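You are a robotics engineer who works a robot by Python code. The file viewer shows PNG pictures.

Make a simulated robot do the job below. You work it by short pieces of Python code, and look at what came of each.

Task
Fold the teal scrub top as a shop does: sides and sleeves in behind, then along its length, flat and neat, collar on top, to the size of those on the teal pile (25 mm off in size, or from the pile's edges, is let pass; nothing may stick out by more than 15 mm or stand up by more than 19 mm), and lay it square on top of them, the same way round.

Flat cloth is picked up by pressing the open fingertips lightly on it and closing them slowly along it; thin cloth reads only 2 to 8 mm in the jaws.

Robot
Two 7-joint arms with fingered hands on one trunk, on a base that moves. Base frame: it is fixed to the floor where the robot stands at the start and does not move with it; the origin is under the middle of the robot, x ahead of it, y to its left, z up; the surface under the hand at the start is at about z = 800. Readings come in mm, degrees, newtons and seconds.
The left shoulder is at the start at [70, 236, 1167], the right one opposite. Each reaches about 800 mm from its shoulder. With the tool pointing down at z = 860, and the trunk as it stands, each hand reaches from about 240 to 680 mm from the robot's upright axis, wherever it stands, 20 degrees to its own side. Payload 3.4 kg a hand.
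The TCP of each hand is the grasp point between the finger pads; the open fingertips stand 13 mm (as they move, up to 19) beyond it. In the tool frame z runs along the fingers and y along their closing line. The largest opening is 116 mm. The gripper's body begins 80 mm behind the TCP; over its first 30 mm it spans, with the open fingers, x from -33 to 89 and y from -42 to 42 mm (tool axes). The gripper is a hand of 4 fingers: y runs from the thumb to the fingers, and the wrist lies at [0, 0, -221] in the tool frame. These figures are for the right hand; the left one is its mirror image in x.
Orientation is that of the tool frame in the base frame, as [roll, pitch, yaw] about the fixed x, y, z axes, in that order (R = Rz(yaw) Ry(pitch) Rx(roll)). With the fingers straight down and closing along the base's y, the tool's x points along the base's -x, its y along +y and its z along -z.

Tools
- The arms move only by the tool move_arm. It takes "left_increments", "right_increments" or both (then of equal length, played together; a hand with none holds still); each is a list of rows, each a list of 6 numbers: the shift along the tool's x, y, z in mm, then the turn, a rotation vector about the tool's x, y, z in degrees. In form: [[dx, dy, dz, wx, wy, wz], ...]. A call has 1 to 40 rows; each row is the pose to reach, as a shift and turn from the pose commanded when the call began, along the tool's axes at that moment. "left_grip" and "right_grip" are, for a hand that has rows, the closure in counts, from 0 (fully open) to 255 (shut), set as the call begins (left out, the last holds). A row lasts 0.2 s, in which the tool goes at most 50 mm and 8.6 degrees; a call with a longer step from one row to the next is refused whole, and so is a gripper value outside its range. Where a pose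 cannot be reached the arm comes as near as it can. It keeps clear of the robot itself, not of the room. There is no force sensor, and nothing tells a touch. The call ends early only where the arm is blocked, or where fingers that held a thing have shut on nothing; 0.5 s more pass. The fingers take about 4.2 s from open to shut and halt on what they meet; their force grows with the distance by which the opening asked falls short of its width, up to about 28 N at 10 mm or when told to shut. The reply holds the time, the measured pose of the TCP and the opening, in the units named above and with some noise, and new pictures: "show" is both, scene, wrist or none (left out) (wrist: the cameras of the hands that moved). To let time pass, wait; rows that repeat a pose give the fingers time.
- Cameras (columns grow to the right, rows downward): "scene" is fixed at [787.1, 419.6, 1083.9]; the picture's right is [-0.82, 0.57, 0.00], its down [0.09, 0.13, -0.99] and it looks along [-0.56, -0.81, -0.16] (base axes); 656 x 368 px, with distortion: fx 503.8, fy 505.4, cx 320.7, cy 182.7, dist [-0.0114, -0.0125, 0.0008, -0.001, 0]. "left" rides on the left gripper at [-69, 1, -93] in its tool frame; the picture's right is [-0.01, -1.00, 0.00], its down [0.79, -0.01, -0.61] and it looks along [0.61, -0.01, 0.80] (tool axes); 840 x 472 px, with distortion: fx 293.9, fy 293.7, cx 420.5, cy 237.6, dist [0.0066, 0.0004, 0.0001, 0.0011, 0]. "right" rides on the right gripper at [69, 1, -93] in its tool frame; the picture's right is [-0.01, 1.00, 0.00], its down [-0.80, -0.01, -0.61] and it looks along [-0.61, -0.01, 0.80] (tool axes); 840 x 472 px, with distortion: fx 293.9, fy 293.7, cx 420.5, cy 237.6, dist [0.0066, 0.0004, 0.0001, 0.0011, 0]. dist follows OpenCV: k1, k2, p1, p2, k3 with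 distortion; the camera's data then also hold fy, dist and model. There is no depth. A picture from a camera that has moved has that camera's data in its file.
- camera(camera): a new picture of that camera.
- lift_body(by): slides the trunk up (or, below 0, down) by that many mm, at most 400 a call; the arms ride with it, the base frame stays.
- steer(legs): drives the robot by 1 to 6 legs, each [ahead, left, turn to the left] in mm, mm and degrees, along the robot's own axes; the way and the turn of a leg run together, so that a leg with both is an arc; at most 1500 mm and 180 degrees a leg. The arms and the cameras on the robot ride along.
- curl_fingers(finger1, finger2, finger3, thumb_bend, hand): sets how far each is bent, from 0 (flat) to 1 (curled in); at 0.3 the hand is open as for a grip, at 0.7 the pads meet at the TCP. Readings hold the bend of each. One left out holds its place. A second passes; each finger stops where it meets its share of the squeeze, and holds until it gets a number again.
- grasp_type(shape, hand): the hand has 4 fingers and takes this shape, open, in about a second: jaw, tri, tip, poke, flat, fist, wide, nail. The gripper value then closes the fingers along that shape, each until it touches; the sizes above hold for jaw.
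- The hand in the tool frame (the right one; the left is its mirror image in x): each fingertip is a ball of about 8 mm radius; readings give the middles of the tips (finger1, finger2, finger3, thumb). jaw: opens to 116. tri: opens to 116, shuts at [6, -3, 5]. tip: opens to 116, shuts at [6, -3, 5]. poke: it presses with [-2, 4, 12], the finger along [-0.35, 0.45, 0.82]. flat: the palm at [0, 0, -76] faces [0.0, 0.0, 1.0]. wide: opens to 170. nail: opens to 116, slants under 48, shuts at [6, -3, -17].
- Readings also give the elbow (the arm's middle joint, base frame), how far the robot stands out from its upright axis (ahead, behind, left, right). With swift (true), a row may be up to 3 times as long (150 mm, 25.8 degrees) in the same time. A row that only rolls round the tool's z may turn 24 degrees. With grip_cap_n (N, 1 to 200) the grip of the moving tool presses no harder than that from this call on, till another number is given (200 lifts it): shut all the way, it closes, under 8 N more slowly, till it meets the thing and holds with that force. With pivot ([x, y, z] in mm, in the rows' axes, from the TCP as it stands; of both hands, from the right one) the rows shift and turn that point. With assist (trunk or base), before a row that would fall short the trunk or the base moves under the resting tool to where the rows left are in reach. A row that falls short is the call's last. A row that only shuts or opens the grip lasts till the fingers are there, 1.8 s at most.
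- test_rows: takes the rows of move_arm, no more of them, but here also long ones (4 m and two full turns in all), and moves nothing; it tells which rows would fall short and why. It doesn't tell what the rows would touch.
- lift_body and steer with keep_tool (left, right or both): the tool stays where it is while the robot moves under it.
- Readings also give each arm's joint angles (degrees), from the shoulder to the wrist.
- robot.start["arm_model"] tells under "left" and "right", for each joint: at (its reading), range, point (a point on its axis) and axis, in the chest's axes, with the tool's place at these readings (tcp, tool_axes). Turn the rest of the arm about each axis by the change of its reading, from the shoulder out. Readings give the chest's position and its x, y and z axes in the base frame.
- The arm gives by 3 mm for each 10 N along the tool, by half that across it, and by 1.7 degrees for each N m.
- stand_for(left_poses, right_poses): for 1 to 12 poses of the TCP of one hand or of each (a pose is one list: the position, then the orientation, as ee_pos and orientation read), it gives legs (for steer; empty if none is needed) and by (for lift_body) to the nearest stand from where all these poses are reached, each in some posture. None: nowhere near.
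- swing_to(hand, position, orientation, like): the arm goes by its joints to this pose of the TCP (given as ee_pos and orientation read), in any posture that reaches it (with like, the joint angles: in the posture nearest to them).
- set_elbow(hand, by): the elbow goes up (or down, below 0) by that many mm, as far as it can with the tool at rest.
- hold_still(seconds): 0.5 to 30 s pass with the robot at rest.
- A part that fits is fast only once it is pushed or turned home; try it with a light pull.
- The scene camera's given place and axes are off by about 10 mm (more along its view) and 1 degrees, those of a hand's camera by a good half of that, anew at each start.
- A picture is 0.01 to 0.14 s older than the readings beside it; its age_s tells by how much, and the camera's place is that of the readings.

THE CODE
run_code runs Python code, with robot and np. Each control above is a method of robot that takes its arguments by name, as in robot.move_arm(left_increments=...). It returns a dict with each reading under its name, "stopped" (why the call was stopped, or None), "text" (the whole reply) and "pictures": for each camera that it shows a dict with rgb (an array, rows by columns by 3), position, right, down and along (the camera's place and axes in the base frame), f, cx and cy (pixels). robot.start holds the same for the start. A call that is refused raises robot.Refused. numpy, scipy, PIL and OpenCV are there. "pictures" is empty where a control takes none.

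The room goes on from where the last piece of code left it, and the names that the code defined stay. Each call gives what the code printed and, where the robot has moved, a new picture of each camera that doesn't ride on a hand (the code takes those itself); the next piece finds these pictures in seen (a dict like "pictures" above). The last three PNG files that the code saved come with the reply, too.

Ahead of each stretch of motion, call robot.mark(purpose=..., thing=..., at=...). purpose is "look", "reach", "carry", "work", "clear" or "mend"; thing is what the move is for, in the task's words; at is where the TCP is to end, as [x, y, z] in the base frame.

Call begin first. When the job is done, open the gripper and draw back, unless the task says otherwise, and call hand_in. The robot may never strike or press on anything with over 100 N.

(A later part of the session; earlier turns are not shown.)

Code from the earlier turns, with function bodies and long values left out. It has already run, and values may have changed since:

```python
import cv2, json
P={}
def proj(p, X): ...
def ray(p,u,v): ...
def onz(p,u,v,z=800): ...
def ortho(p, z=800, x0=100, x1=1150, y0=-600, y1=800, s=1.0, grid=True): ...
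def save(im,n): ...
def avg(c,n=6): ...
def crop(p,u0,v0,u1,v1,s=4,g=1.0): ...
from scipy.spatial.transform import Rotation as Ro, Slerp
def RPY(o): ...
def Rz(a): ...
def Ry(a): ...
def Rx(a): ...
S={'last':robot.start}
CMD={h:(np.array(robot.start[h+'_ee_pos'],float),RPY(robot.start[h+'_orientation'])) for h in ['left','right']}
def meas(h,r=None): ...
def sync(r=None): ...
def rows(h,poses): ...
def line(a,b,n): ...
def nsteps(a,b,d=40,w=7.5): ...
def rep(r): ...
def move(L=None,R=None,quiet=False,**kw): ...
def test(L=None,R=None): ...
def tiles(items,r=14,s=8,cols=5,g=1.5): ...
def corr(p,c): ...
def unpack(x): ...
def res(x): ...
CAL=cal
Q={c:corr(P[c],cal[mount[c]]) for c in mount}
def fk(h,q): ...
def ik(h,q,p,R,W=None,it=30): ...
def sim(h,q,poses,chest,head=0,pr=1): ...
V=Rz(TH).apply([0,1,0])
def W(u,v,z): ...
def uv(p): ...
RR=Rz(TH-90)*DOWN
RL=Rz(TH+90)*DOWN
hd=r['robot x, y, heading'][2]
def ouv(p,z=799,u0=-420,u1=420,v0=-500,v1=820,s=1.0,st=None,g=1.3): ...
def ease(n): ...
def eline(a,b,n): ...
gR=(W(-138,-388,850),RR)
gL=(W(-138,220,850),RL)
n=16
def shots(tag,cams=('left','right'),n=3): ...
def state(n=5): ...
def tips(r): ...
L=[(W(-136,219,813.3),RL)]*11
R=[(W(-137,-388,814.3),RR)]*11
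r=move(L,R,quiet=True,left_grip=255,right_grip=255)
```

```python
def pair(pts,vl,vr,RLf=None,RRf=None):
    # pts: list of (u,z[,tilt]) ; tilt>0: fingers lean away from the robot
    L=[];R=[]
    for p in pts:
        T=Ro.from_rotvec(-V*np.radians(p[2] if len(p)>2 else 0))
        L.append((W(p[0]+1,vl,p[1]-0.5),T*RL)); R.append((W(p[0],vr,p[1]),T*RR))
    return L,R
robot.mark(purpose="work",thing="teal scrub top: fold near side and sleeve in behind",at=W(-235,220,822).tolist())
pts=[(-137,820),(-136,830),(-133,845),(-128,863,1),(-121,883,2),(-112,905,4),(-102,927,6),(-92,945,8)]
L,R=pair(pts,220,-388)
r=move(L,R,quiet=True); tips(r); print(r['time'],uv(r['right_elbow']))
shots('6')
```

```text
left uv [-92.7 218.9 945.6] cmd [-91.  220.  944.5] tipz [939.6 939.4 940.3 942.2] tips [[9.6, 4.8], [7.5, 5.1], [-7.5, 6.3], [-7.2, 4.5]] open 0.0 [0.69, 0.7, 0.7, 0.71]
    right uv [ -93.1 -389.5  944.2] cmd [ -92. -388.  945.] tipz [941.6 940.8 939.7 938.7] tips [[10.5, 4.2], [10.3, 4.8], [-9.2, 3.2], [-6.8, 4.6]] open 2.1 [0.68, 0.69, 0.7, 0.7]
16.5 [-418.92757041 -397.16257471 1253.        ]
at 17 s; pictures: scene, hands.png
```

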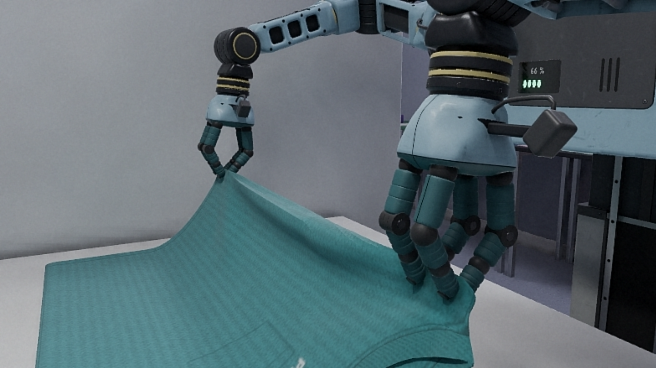

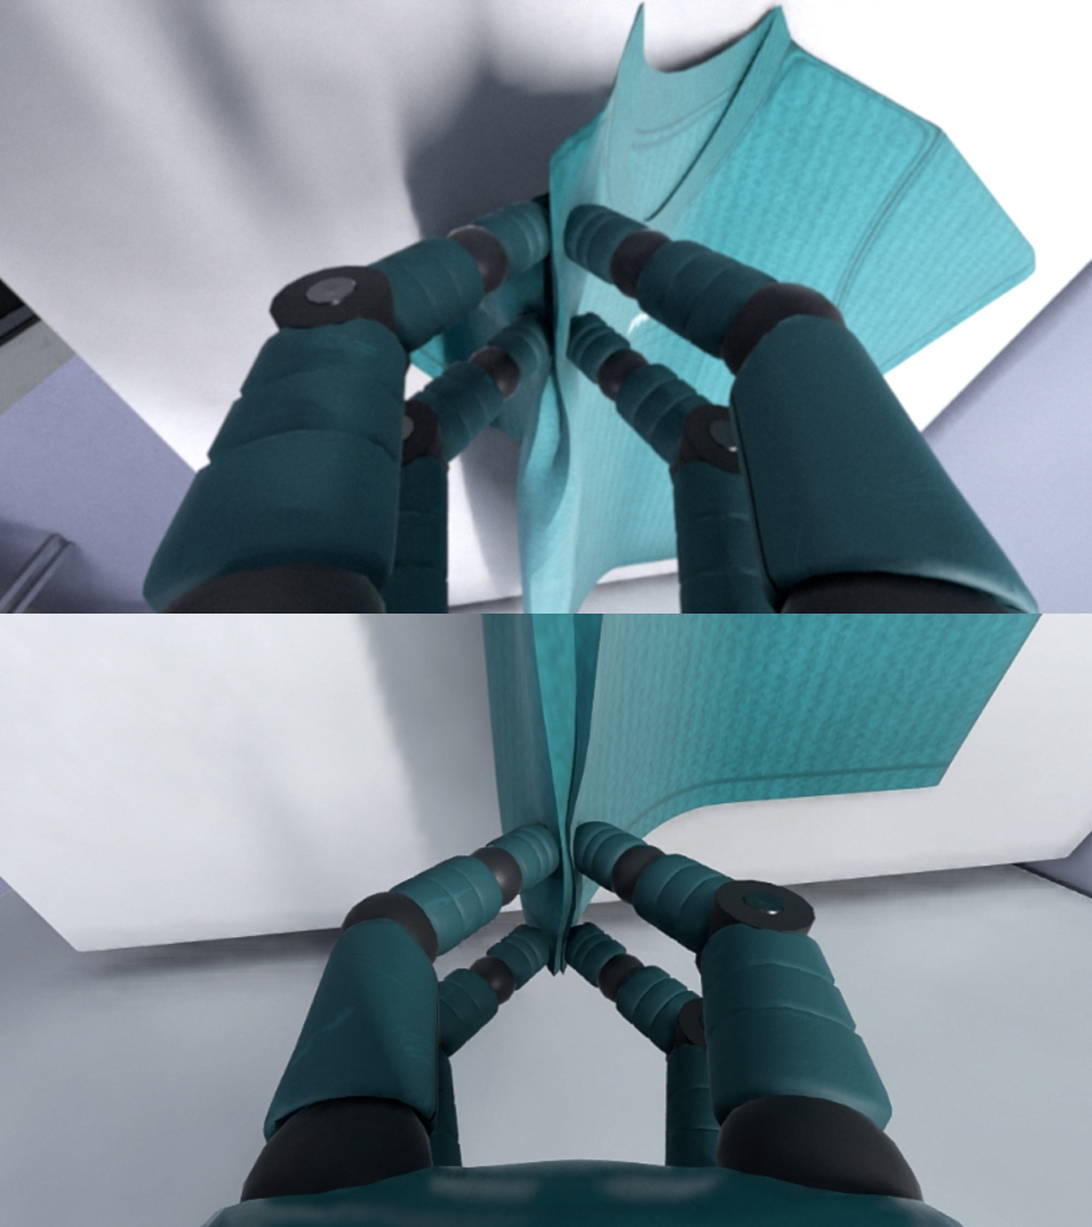

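```python
pts=[(-80,965,10),(-65,988,12),(-48,1010,14),(-30,1030,16),(-12,1047,18),(4,1059,19),(15,1066,20),(20,1068,20)]
L,R=pair(pts,226,-388)
print(test(L,R)['text'][:200])
r=move(L,R,quiet=True); tips(r); print(r['time'],uv(r['right_elbow']),r['right_joint angles'])
shots('7')
```

```text
every row is in reach
left fingertips at the last pose, as now bent (base frame): [[594.0, 172.0, 1061.0], [590.0, 134.0, 1061.0], [605.0, 132.0, 1066.0], [609.0, 169.0, 1067.0]]
right fingertips at t
    left uv [  19.   224.5 1068.5] cmd [  21.   226.  1067.5] tipz [1060.8 1061.1 1065.  1066.8] tips [[9.6, 4.8], [7.5, 5.1], [-7.5, 6.3], [-7.2, 4.5]] open 0.0 [0.69, 0.7, 0.7, 0.71]
    right uv [  18.1 -389.7 1068.4] cmd [  20. -388. 1068.] tipz [1068.2 1067.4 1064.1 1063.6] tips [[10.5, 4.2], [10.3, 4.8], [-7.8, 1.6], [-5.8, 3.1]] open 2.3 [0.68, 0.69, 0.7, 0.7]
20.1 [-365.97003619 -379.79883177 1277.        ] [-16.0, 115.5, 13.8, 86.9, 113.5, -67.6, 3.6]
at 20 s; pictures: scene, hands.png
```

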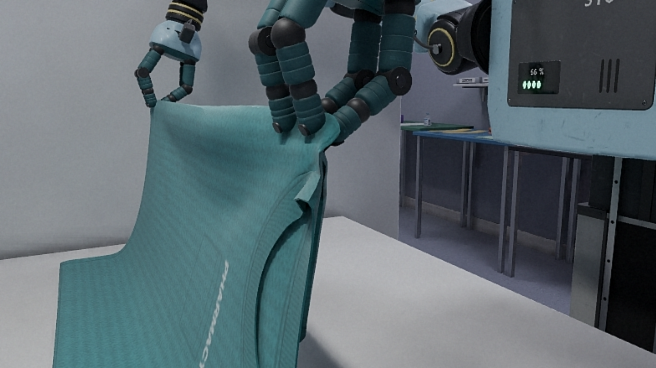

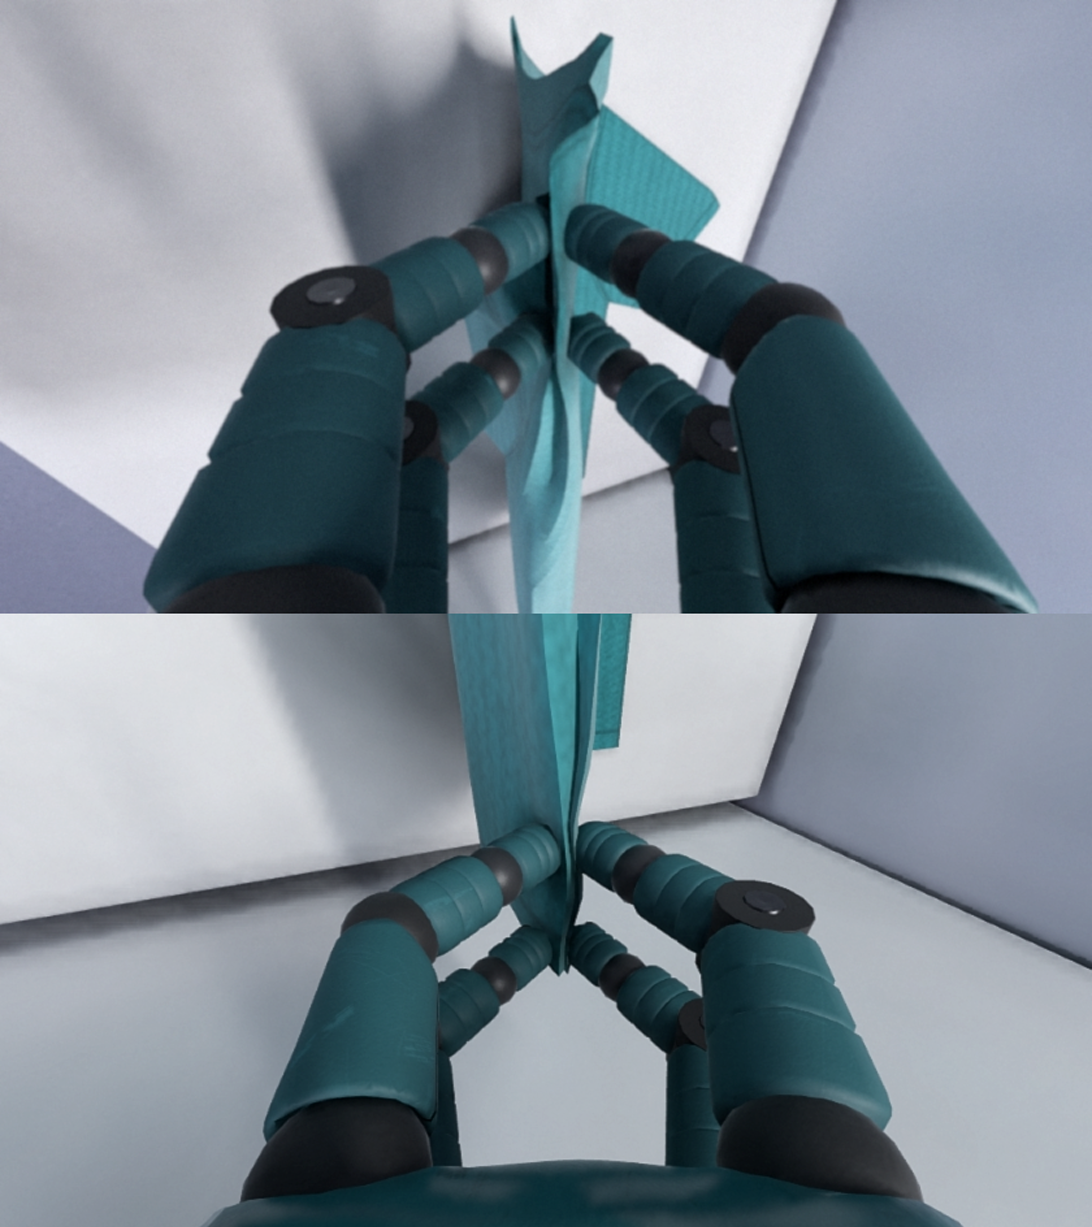

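```python
from scipy.interpolate import PchipInterpolator
def spline(keys,n,e=True):
    K=np.array(keys,float); s=np.r_[0,np.cumsum(np.linalg.norm(np.diff(K[:,:2],axis=0),axis=1))]
    t=ease(n) if e else np.arange(1,n+1)/n
    return [tuple(x) for x in PchipInterpolator(s,K)(t*s[-1])]
pts=spline([(20,1068,20),(8,1032,19),(-60,955,14),(-125,893,10),(-190,845,6),(-235,826,4)],18)
L,R=pair(pts,225,-388)
print(test(L,R)['text'][:100])
ch=np.array(S['last']['chest position'])
sim('right',S['last']['right_joint angles'],R,ch,hd,pr=6); sim('left',S['last']['left_joint angles'],L,ch,hd,pr=6)
r=move(L,R,quiet=True); tips(r); print(r['time'],uv(r['right_elbow']),r['right_joint angles'],r['left_joint angles'])
shots('8',('left','right','scene'))
```

```text
every row is in reach
left fingertips at the last pose, as now bent (base frame): [[340.0, 211.0, 82
right [  17. -388. 1056.] q [-17. 115.  13.  87. 113. -66.   4.] err 0 elbow uv [-362. -380. 1275.]
right [ -53. -388.  962.] q [  9. 105. -18. 103. 100. -64.   9.] err 0 elbow uv [-408. -403. 1231.]
right [-161. -388.  864.] q [ 14. 116. -49. 116. 101. -43.   8.] err 0 elbow uv [-432. -391. 1269.]
right [-235. -388.  826.] q [ 13. 121. -61. 122.  98. -33.   8.] err 0 elbow uv [-438. -383. 1287.]
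left [  18.  225. 1056.] q [  96.   38.  -80.  104. -100.   94.   64.] err 0 elbow uv [-201.  485. 1197.]
left [-52. 225. 962.] q [  88.   45.  -86.  119. -104.   89.   74.] err 0 elbow uv [-216.  509. 1159.]
left [-160.  225.  864.] q [  76.   49.  -96.  134. -115.   85.   87.] err 0 elbow uv [-235.  524. 1117.]
left [-234.  225.  826.] q [  70.   49. -102.  142. -124.   84.   96.] err 0 elbow uv [-245.  526. 1092.]
    left uv [-235.9  224.4  826.8] cmd [-234.   225.   825.5] tipz [821.3 821.2 821.1 823.1] tips [[9.6, 4.8], [7.5, 5.1], [-7.5, 6.3], [-5.6, 4.1]] open 0.0 [0.69, 0.7, 0.7, 0.71]
    right uv [-236.4 -389.3  825.8] cmd [-235. -388.  826.] tipz [822.4 821.7 822.3 822.3] tips [[10.5, 4.2], [10.3, 4.8], [-9.2, 2.8], [-5.8, 3.1]] open 2.3 [0.68, 0.69, 0.7, 0.7]
25.3 [-441.46129428 -382.45776976 1288.        ] [13.1, 121.4, -61.9, 122.3, 98.3, -32.5, 7.1] [68.5, 49.7, -101.5, 142.9, -124.9, 85.3, 96.2]
at 25 s; pictures: scene, hands.png
```

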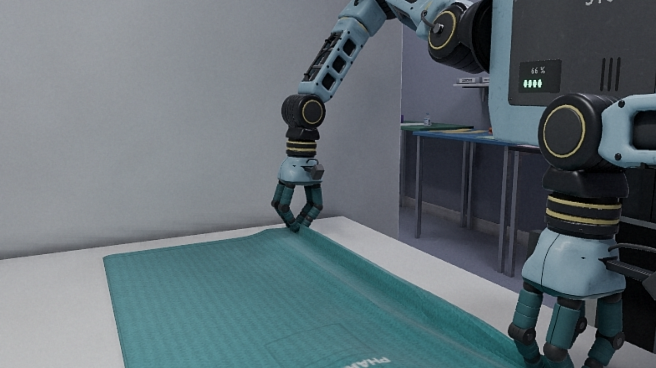

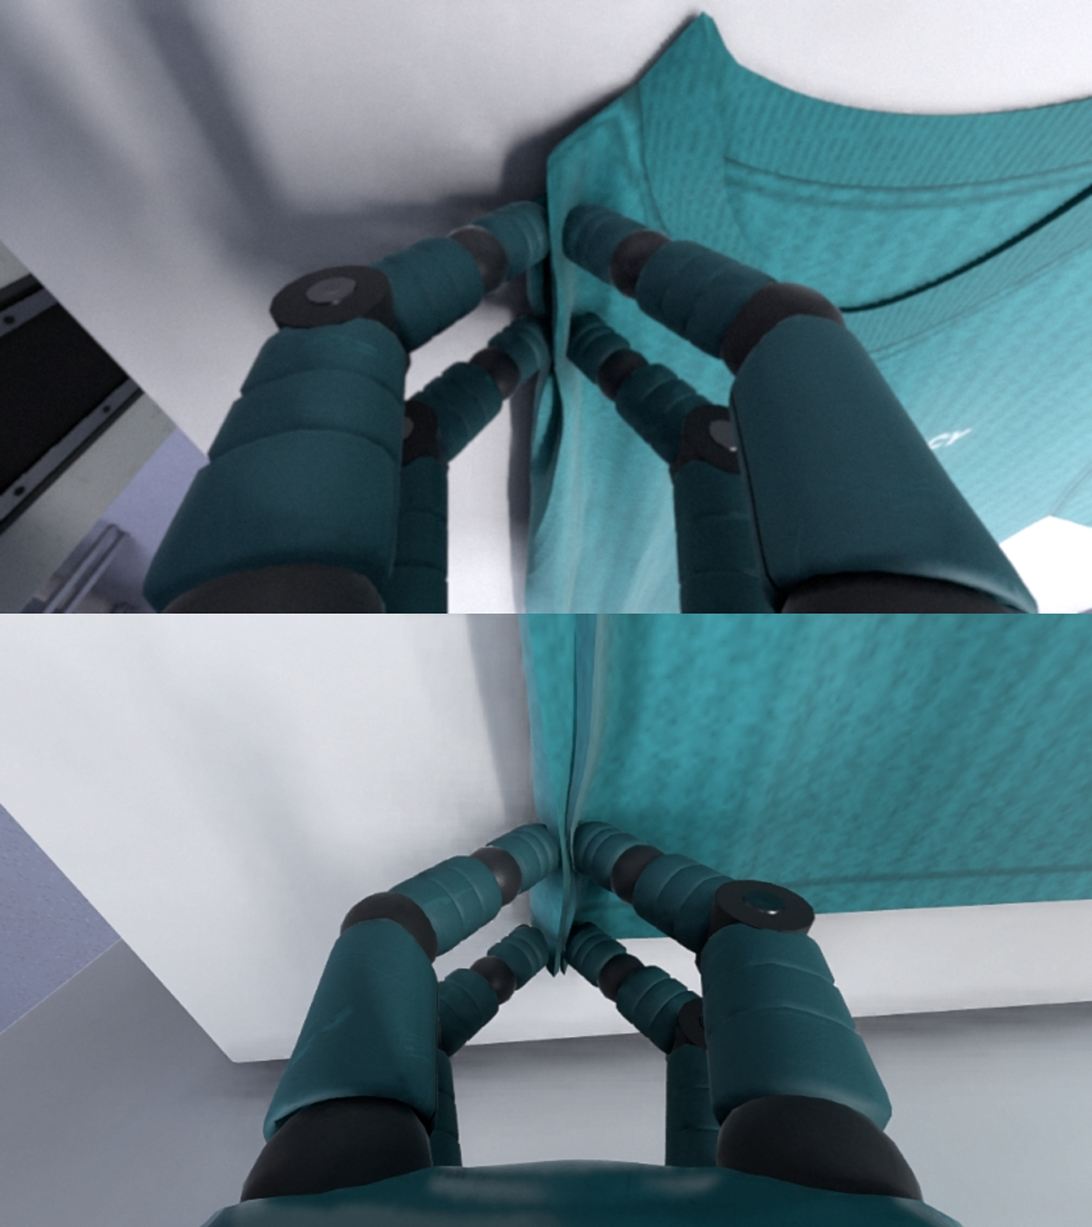

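```python
robot.mark(purpose="clear",thing="teal scrub top, near fold",at=W(-235,225,860).tolist())
L,R=pair([(-235,826,4)]*6+[(-235,828,4),(-235,833,3),(-233,842,2),(-229,853,1),(-222,864,0)],225,-388)
r=move(L,R,quiet=True,left_grip=140,right_grip=140); tips(r)
shots('9',('left','right','scene'))
save(np.hstack([ouv(Q['left9'],803,-330,200,0,330,1.6),ouv(Q['right9'],803,-330,200,-520,-250,1.6)]),'a.png')
```

```text
left uv [-222.9  224.4  864.6] cmd [-221.   225.   863.5] tipz [859.4 860.4 860.5 860.5] tips [[34.7, 5.3], [33.9, 4.1], [-35.4, 4.0], [-33.6, 4.2]] open 52.6 [0.52, 0.52, 0.52, 0.52]
    right uv [-223.9 -389.3  863.7] cmd [-222. -388.  864.] tipz [858.6 860.  858.9 858.2] tips [[35.1, 5.2], [34.0, 3.8], [-34.2, 4.7], [-33.1, 5.4]] open 52.4 [0.52, 0.52, 0.52, 0.52]
at 29 s; pictures: scene, hands.png, a.png
```

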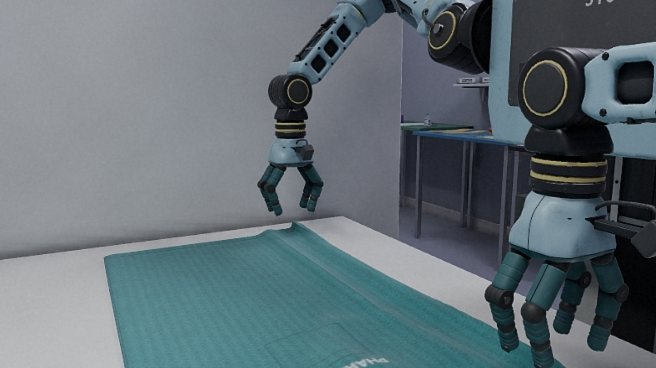

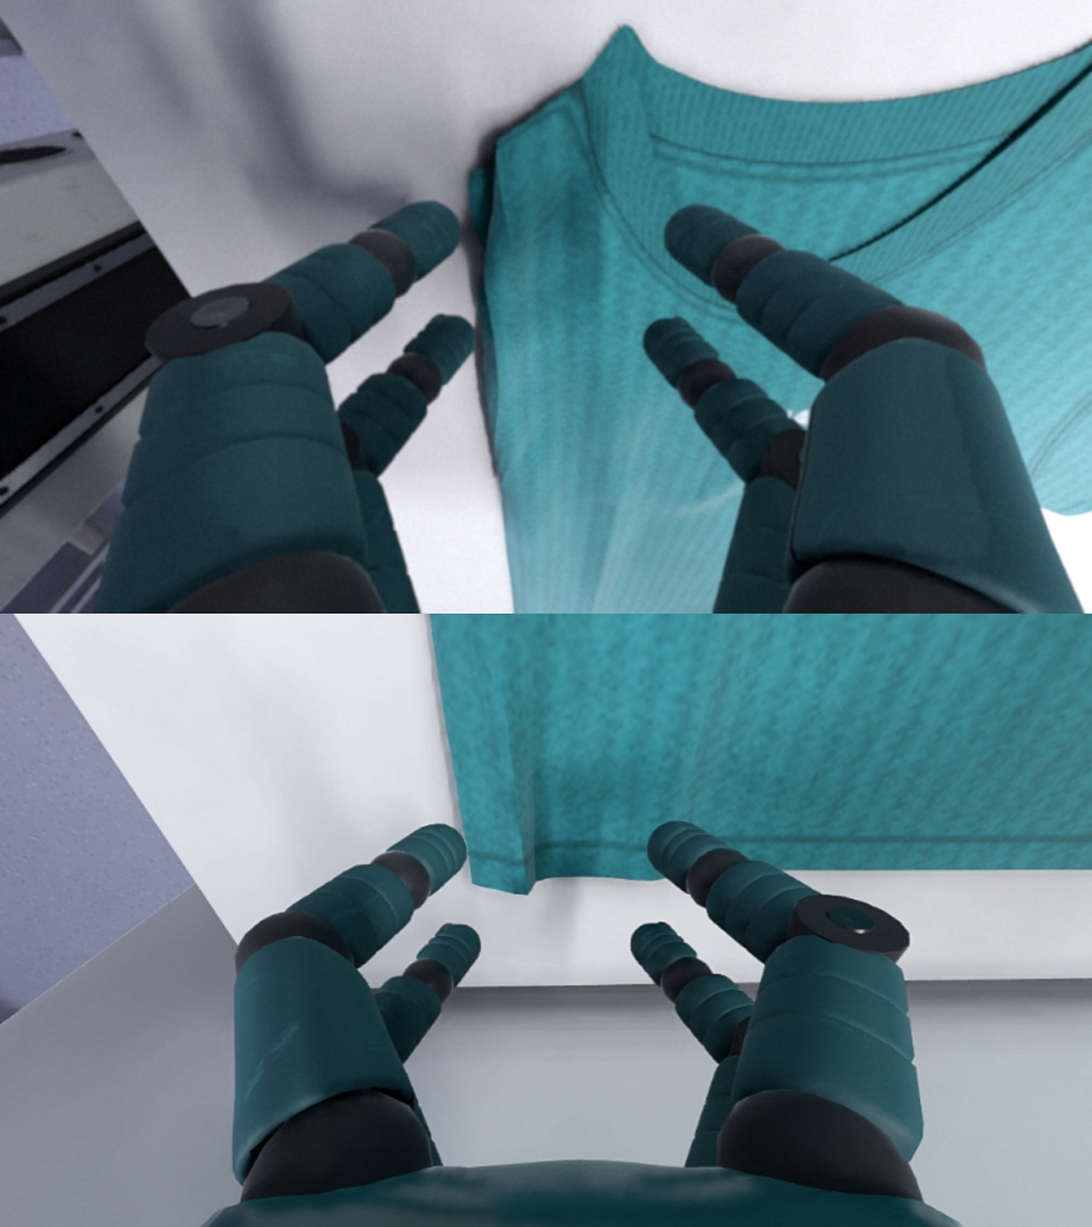

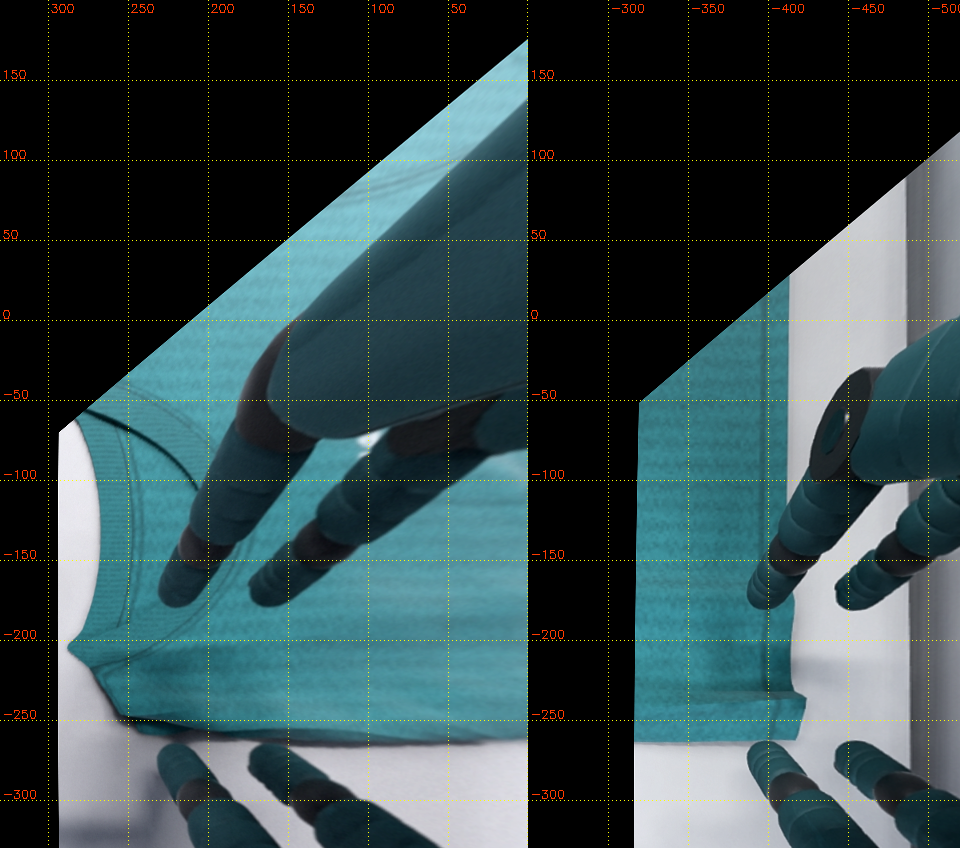

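```python
save(crop(P['scene9'],90,200,600,368,3,1.5),'a.png')
save(ouv(Q['scene9'],803,-330,200,-480,250,1.6),'b.png')
```

```text
at 29 s; pictures: a.png, b.png
```

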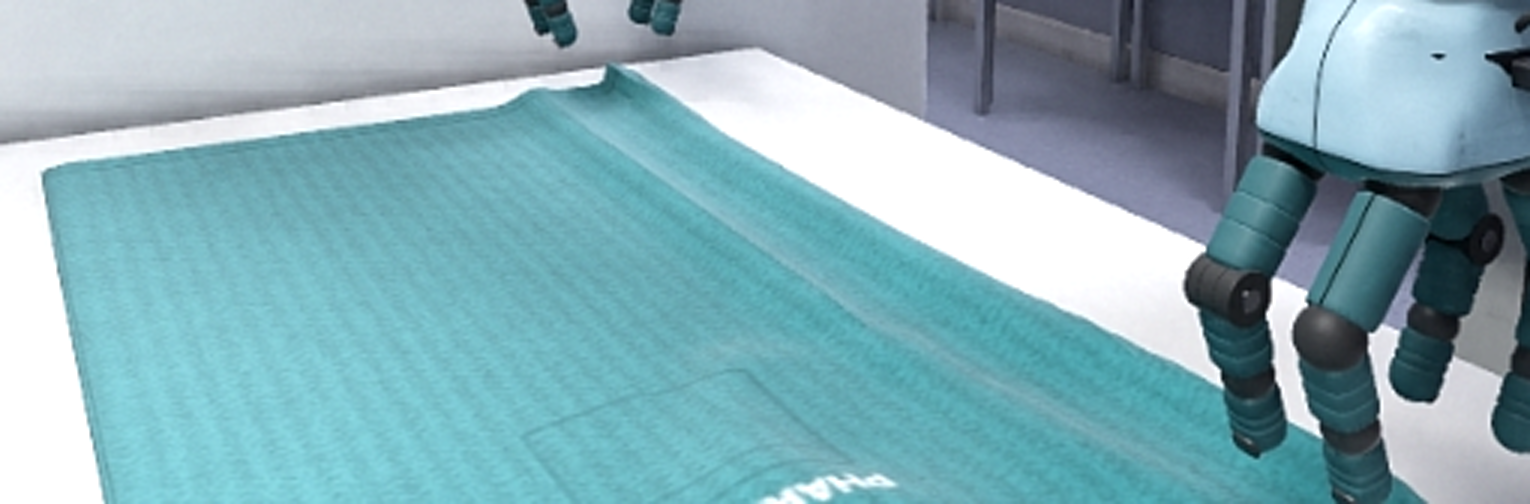

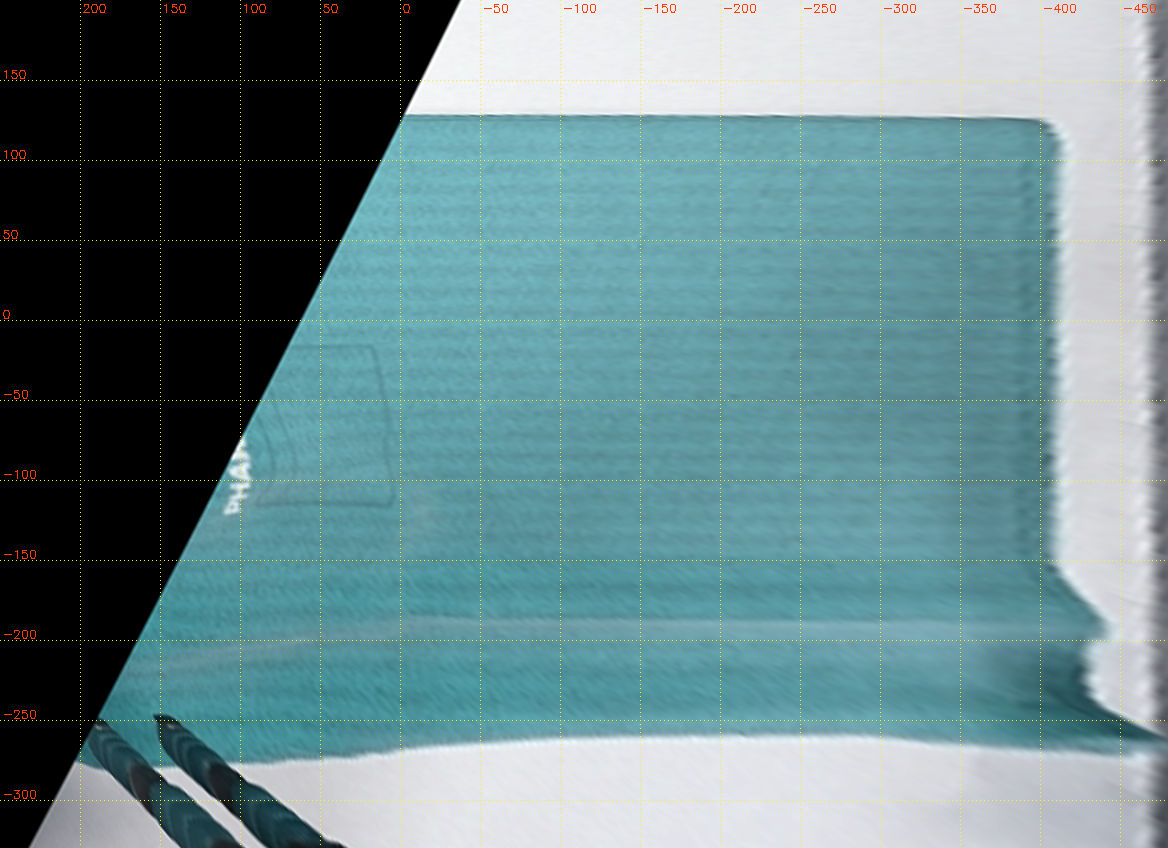

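```python
robot.mark(purpose="reach",thing="teal scrub top, far side fold line (shoulder and hem)",at=W(13,220,815).tolist())
pts=spline([(-222,864,0),(-150,880,0),(-40,872,0),(5,852,0),(14,836,0)],10)
L,R=pair(pts,222,-382)
print(test(L,R)['text'][:30])
r=move(L,R,quiet=True); tips(r); print(uv(r['right_elbow']))
shots('10',('left','right','scene'))
save(np.hstack([ouv(Q['left10'],803,-300,300,0,330,1.6),ouv(Q['right10'],803,-300,300,-520,-250,1.6)]),'a.png')
```

```text
every row is in reach
left fin
    left uv [ 12.7 221.6 837.2] cmd [ 15.  222.  835.5] tipz [832.4 833.1 833.1 833. ] tips [[33.7, 4.9], [33.9, 4.1], [-35.4, 4.0], [-33.6, 4.2]] open 52.6 [0.52, 0.52, 0.52, 0.52]
    right uv [  12.3 -383.2  836.2] cmd [  14. -382.  836.] tipz [831.  832.3 831.5 830.9] tips [[35.1, 5.2], [34.0, 3.8], [-34.2, 4.7], [-33.1, 5.4]] open 52.4 [0.52, 0.52, 0.52, 0.52]
[-292.75127636 -343.08353238 1048.        ]
at 31 s; pictures: scene, hands.png, a.png
```

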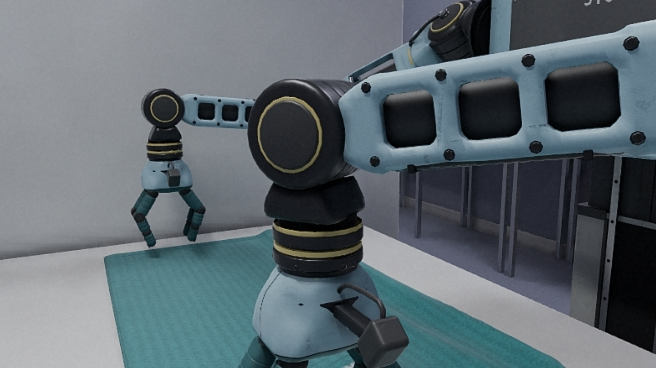

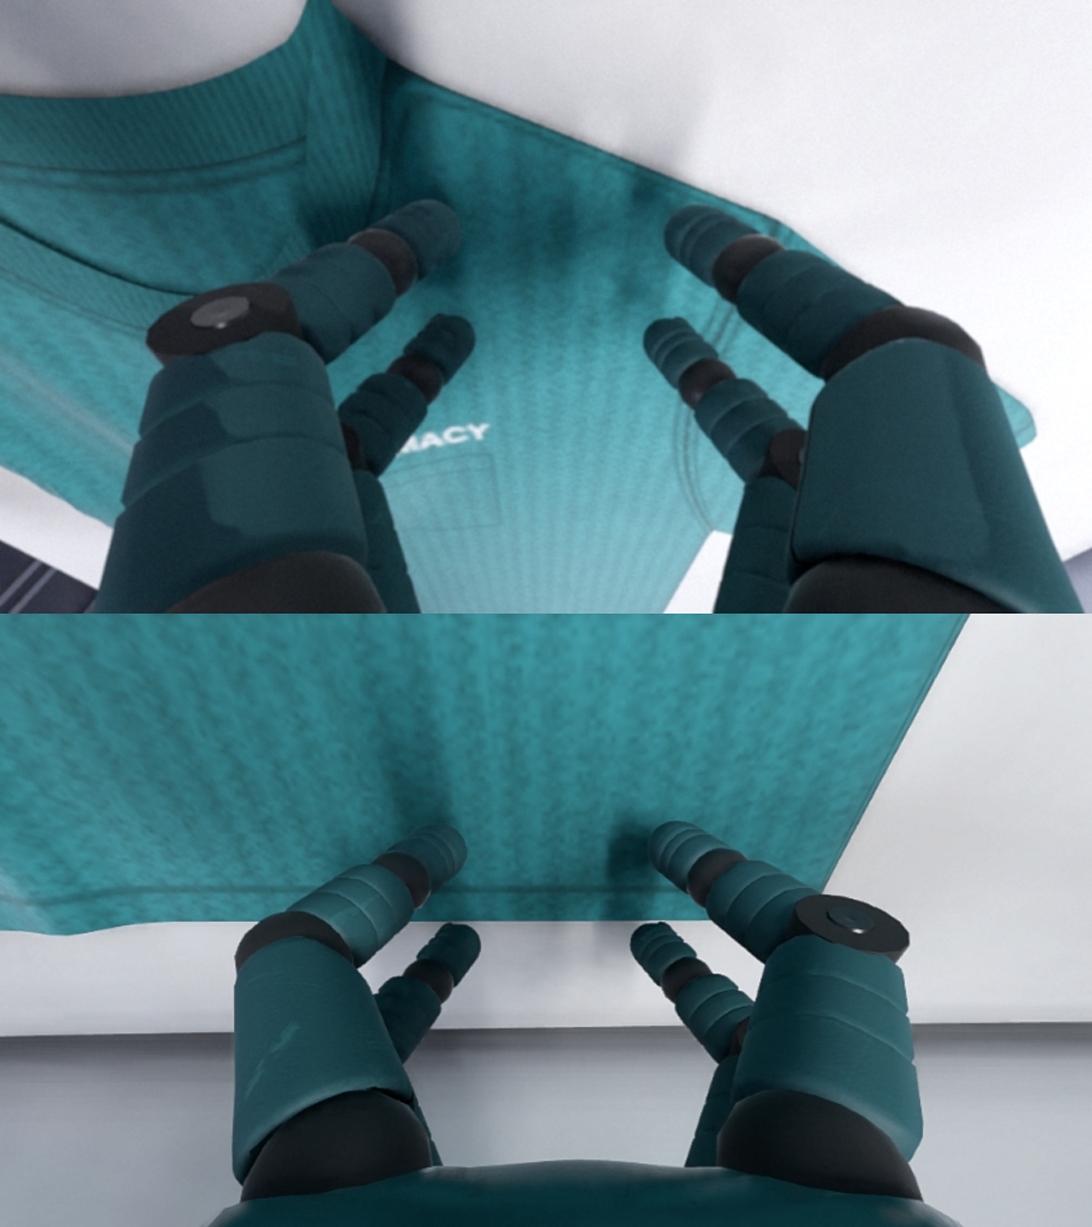

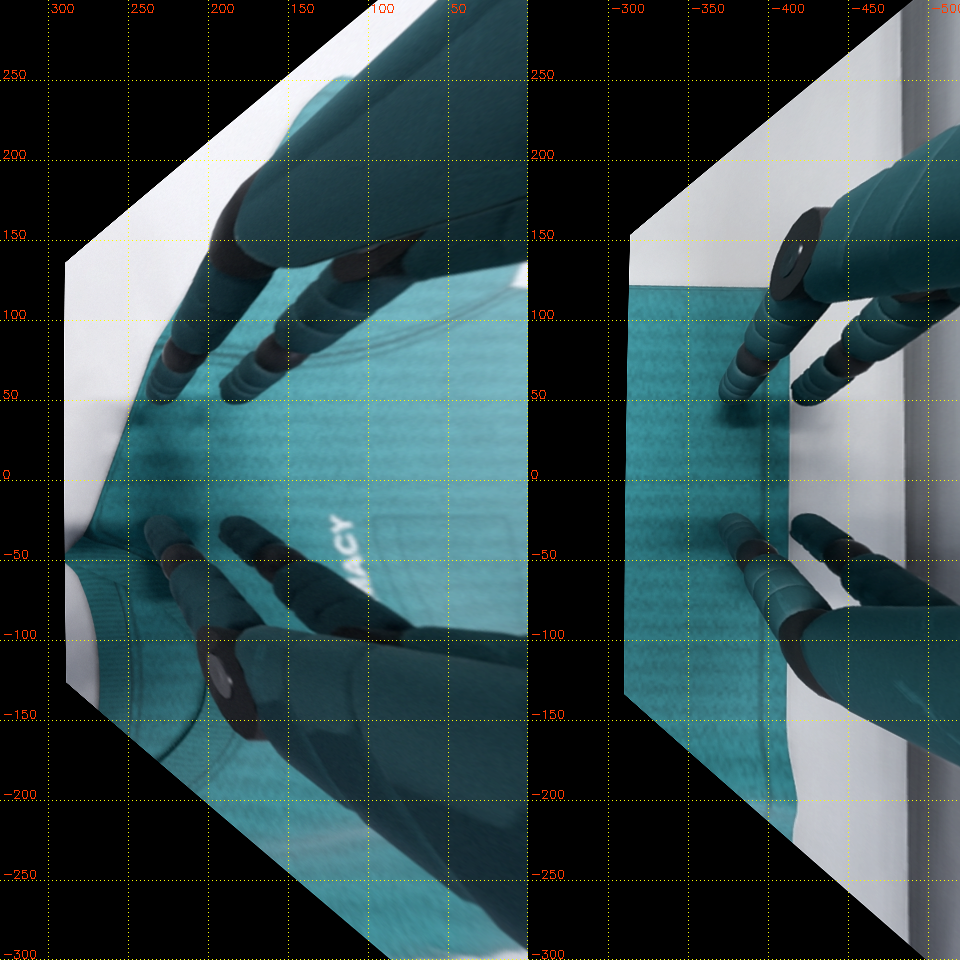

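```python
L=eline(CMD['left'],(W(14,222,813.8),RL),3); R=eline(CMD['right'],(W(13,-382,814.5),RR),3)
r=move(L,R,quiet=True); tips(r)
r=move([L[-1]]*2,[R[-1]]*2,quiet=True,left_grip=255,right_grip=255); tips(r); print(r['time'])
shots('11',('left','right','scene'))
```

```text
left uv [ 12.2 221.5 815.5] cmd [ 14.  222.  813.8] tipz [810.7 811.3 811.4 811.4] tips [[33.7, 4.9], [33.9, 4.1], [-35.4, 4.0], [-33.6, 4.2]] open 52.6 [0.52, 0.52, 0.52, 0.52]
    right uv [  11.7 -383.3  815.1] cmd [  13.  -382.   814.5] tipz [809.9 811.3 810.4 809.7] tips [[35.1, 5.2], [34.0, 3.8], [-34.2, 4.7], [-33.1, 5.4]] open 52.4 [0.52, 0.52, 0.52, 0.52]
    left uv [ 12.  221.2 816.8] cmd [ 14.  222.  813.8] tipz [810.9 811.2 810.7 812.1] tips [[9.6, 5.9], [8.6, 5.6], [-9.1, 6.1], [-7.0, 4.7]] open 0.0 [0.69, 0.7, 0.69, 0.7]
    right uv [  11.6 -383.2  815.6] cmd [  13.  -382.   814.5] tipz [811.2 811.1 811.4 810.5] tips [[11.9, 4.4], [13.8, 4.5], [-4.1, 4.2], [-5.3, 5.1]] open 0.0 [0.67, 0.66, 0.72, 0.7]
35.9
at 37 s; pictures: scene, hands.png
```

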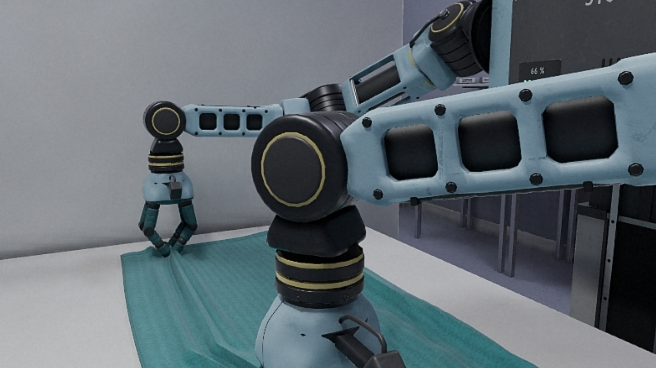

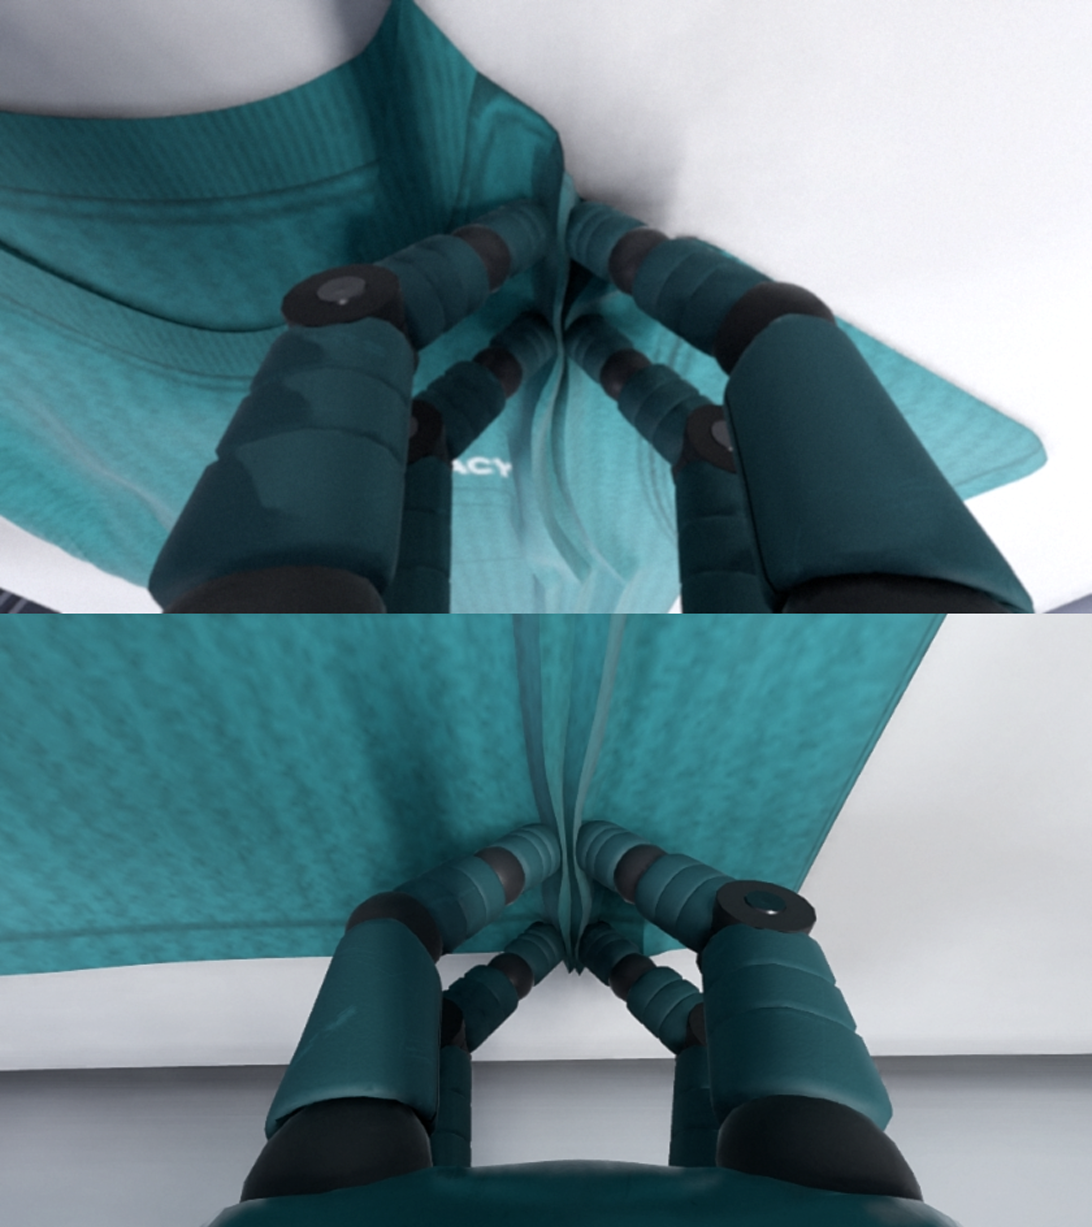

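```python
save(np.vstack([ouv(Q[c],803,-330,-100,-480,250,1.6) for c in ['scene10','scene11']]),'a.png')
pts=spline([(13,815,0),(5,835,0),(-40,885,0),(-110,950,0),(-170,1000,0),(-212,1035,0)],18)
L,R=pair(pts,222,-382)
L=[(p+V*6*min(1,(i+1)/8),Rm) for i,(p,Rm) in enumerate(L)]
print(test(L,R)['text'][:300])
ch=np.array(S['last']['chest position'])
sim('right',S['last']['right_joint angles'],R,ch,hd,pr=3); sim('left',S['last']['left_joint angles'],L,ch,hd,pr=6)
```

```text
every row is in reach
left fingertips at the last pose, as now bent (base frame): [[362.0, 210.0, 1029.0], [359.0, 173.0, 1029.0], [375.0, 170.0, 1029.0], [379.0, 207.0, 1030.0]]
right fingertips at the last pose, as now bent (base frame): [[289.0, -396.0, 1030.0], [285.0, -434.0, 1031.0], [268.0, -
right [  10. -382.  825.] q [ 39.  52. -27.  66.  56. -93.  -3.] err 0 elbow uv [-293. -341. 1044.]
right [ -16. -382.  861.] q [ 34.  58. -23.  77.  61. -98.   1.] err 0 elbow uv [-319. -362. 1056.]
right [ -59. -382.  903.] q [ 23.  70. -15.  91.  71. -99.   7.] err 0 elbow uv [-361. -389. 1084.]
right [-107. -382.  947.] q [  -6.   76.   17.  103.   78. -103.    9.] err 0 elbow uv [-405. -403. 1105.]
right [-155. -382.  988.] q [ -21.   69.   42.  112.   78. -115.    9.] err 0 elbow uv [-433. -398. 1086.]
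right [-194. -382. 1020.] q [ -47.   70.   70.  118.   87. -115.   10.] err 2 elbow uv [-470. -402. 1113.]
right [-212. -382. 1035.] q [ -59.   68.   83.  120.   92. -115.   10.] err 1 elbow uv [-487. -401. 1126.]
left [ 11. 223. 824.] q [  75.   29.  -91.   83. -102.   80.   54.] err 0 elbow uv [-187.  448. 1102.]
left [-58. 227. 903.] q [ 81.  40. -87. 107. -97.  89.  66.] err 0 elbow uv [-207.  493. 1133.]
left [-154.  228.  987.] q [ 88.  48. -80. 129. -85.  98.  82.] err 0 elbow uv [-226.  521. 1165.]
left [-211.  228. 1034.] q [ 94.  49. -73. 138. -73. 101.  91.] err 0 elbow uv [-231.  525. 1189.]
at 38 s; pictures: scene, a.png
```

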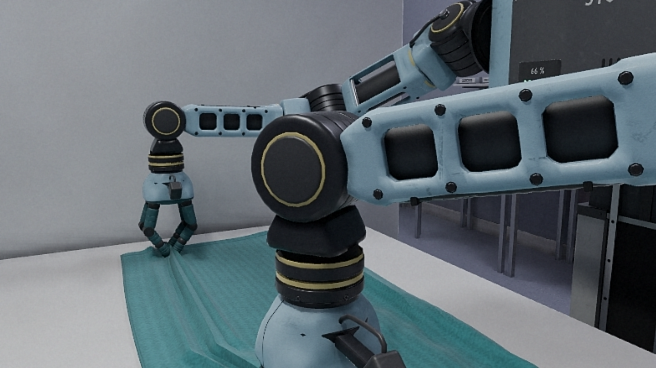

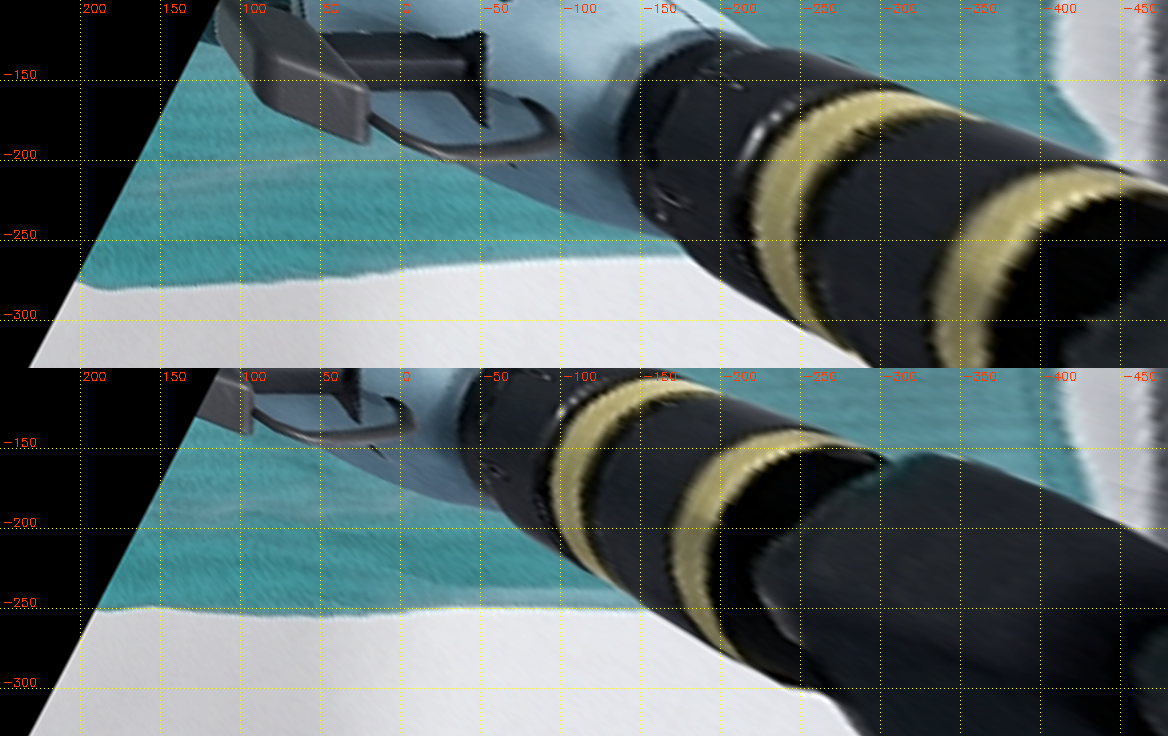

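```python
robot.mark(purpose="work",thing="teal scrub top: fold far side and sleeve in behind",at=W(-10,225,826).tolist())
r=move(L,R,quiet=True); tips(r); print(r['time'],uv(r['right_elbow']),r['right_joint angles'],r['left_joint angles'])
shots('12',('left','right','scene'))
save(crop(P['scene12'],100,80,600,368,2.6,1.5),'a.png')
```

```text
left uv [-213.   227.2 1034.9] cmd [-211.   228.  1034.5] tipz [1029.  1029.2 1028.7 1029.2] tips [[9.6, 5.9], [8.6, 5.6], [-9.1, 6.1], [-7.1, 5.8]] open 0.0 [0.69, 0.7, 0.69, 0.7]
    right uv [-213.9 -383.5 1035.3] cmd [-212. -382. 1035.] tipz [1030.9 1030.8 1031.1 1030.2] tips [[11.9, 4.4], [13.8, 4.5], [-4.1, 4.2], [-5.3, 5.1]] open 0.0 [0.67, 0.66, 0.72, 0.7]
42.4 [-490.31253735 -400.19349784 1126.        ] [-59.6, 68.2, 84.8, 120.4, 92.1, -115.3, 9.9] [95.0, 49.0, -73.3, 139.2, -72.3, 100.8, 92.2]
at 43 s; pictures: scene, hands.png, a.png
```

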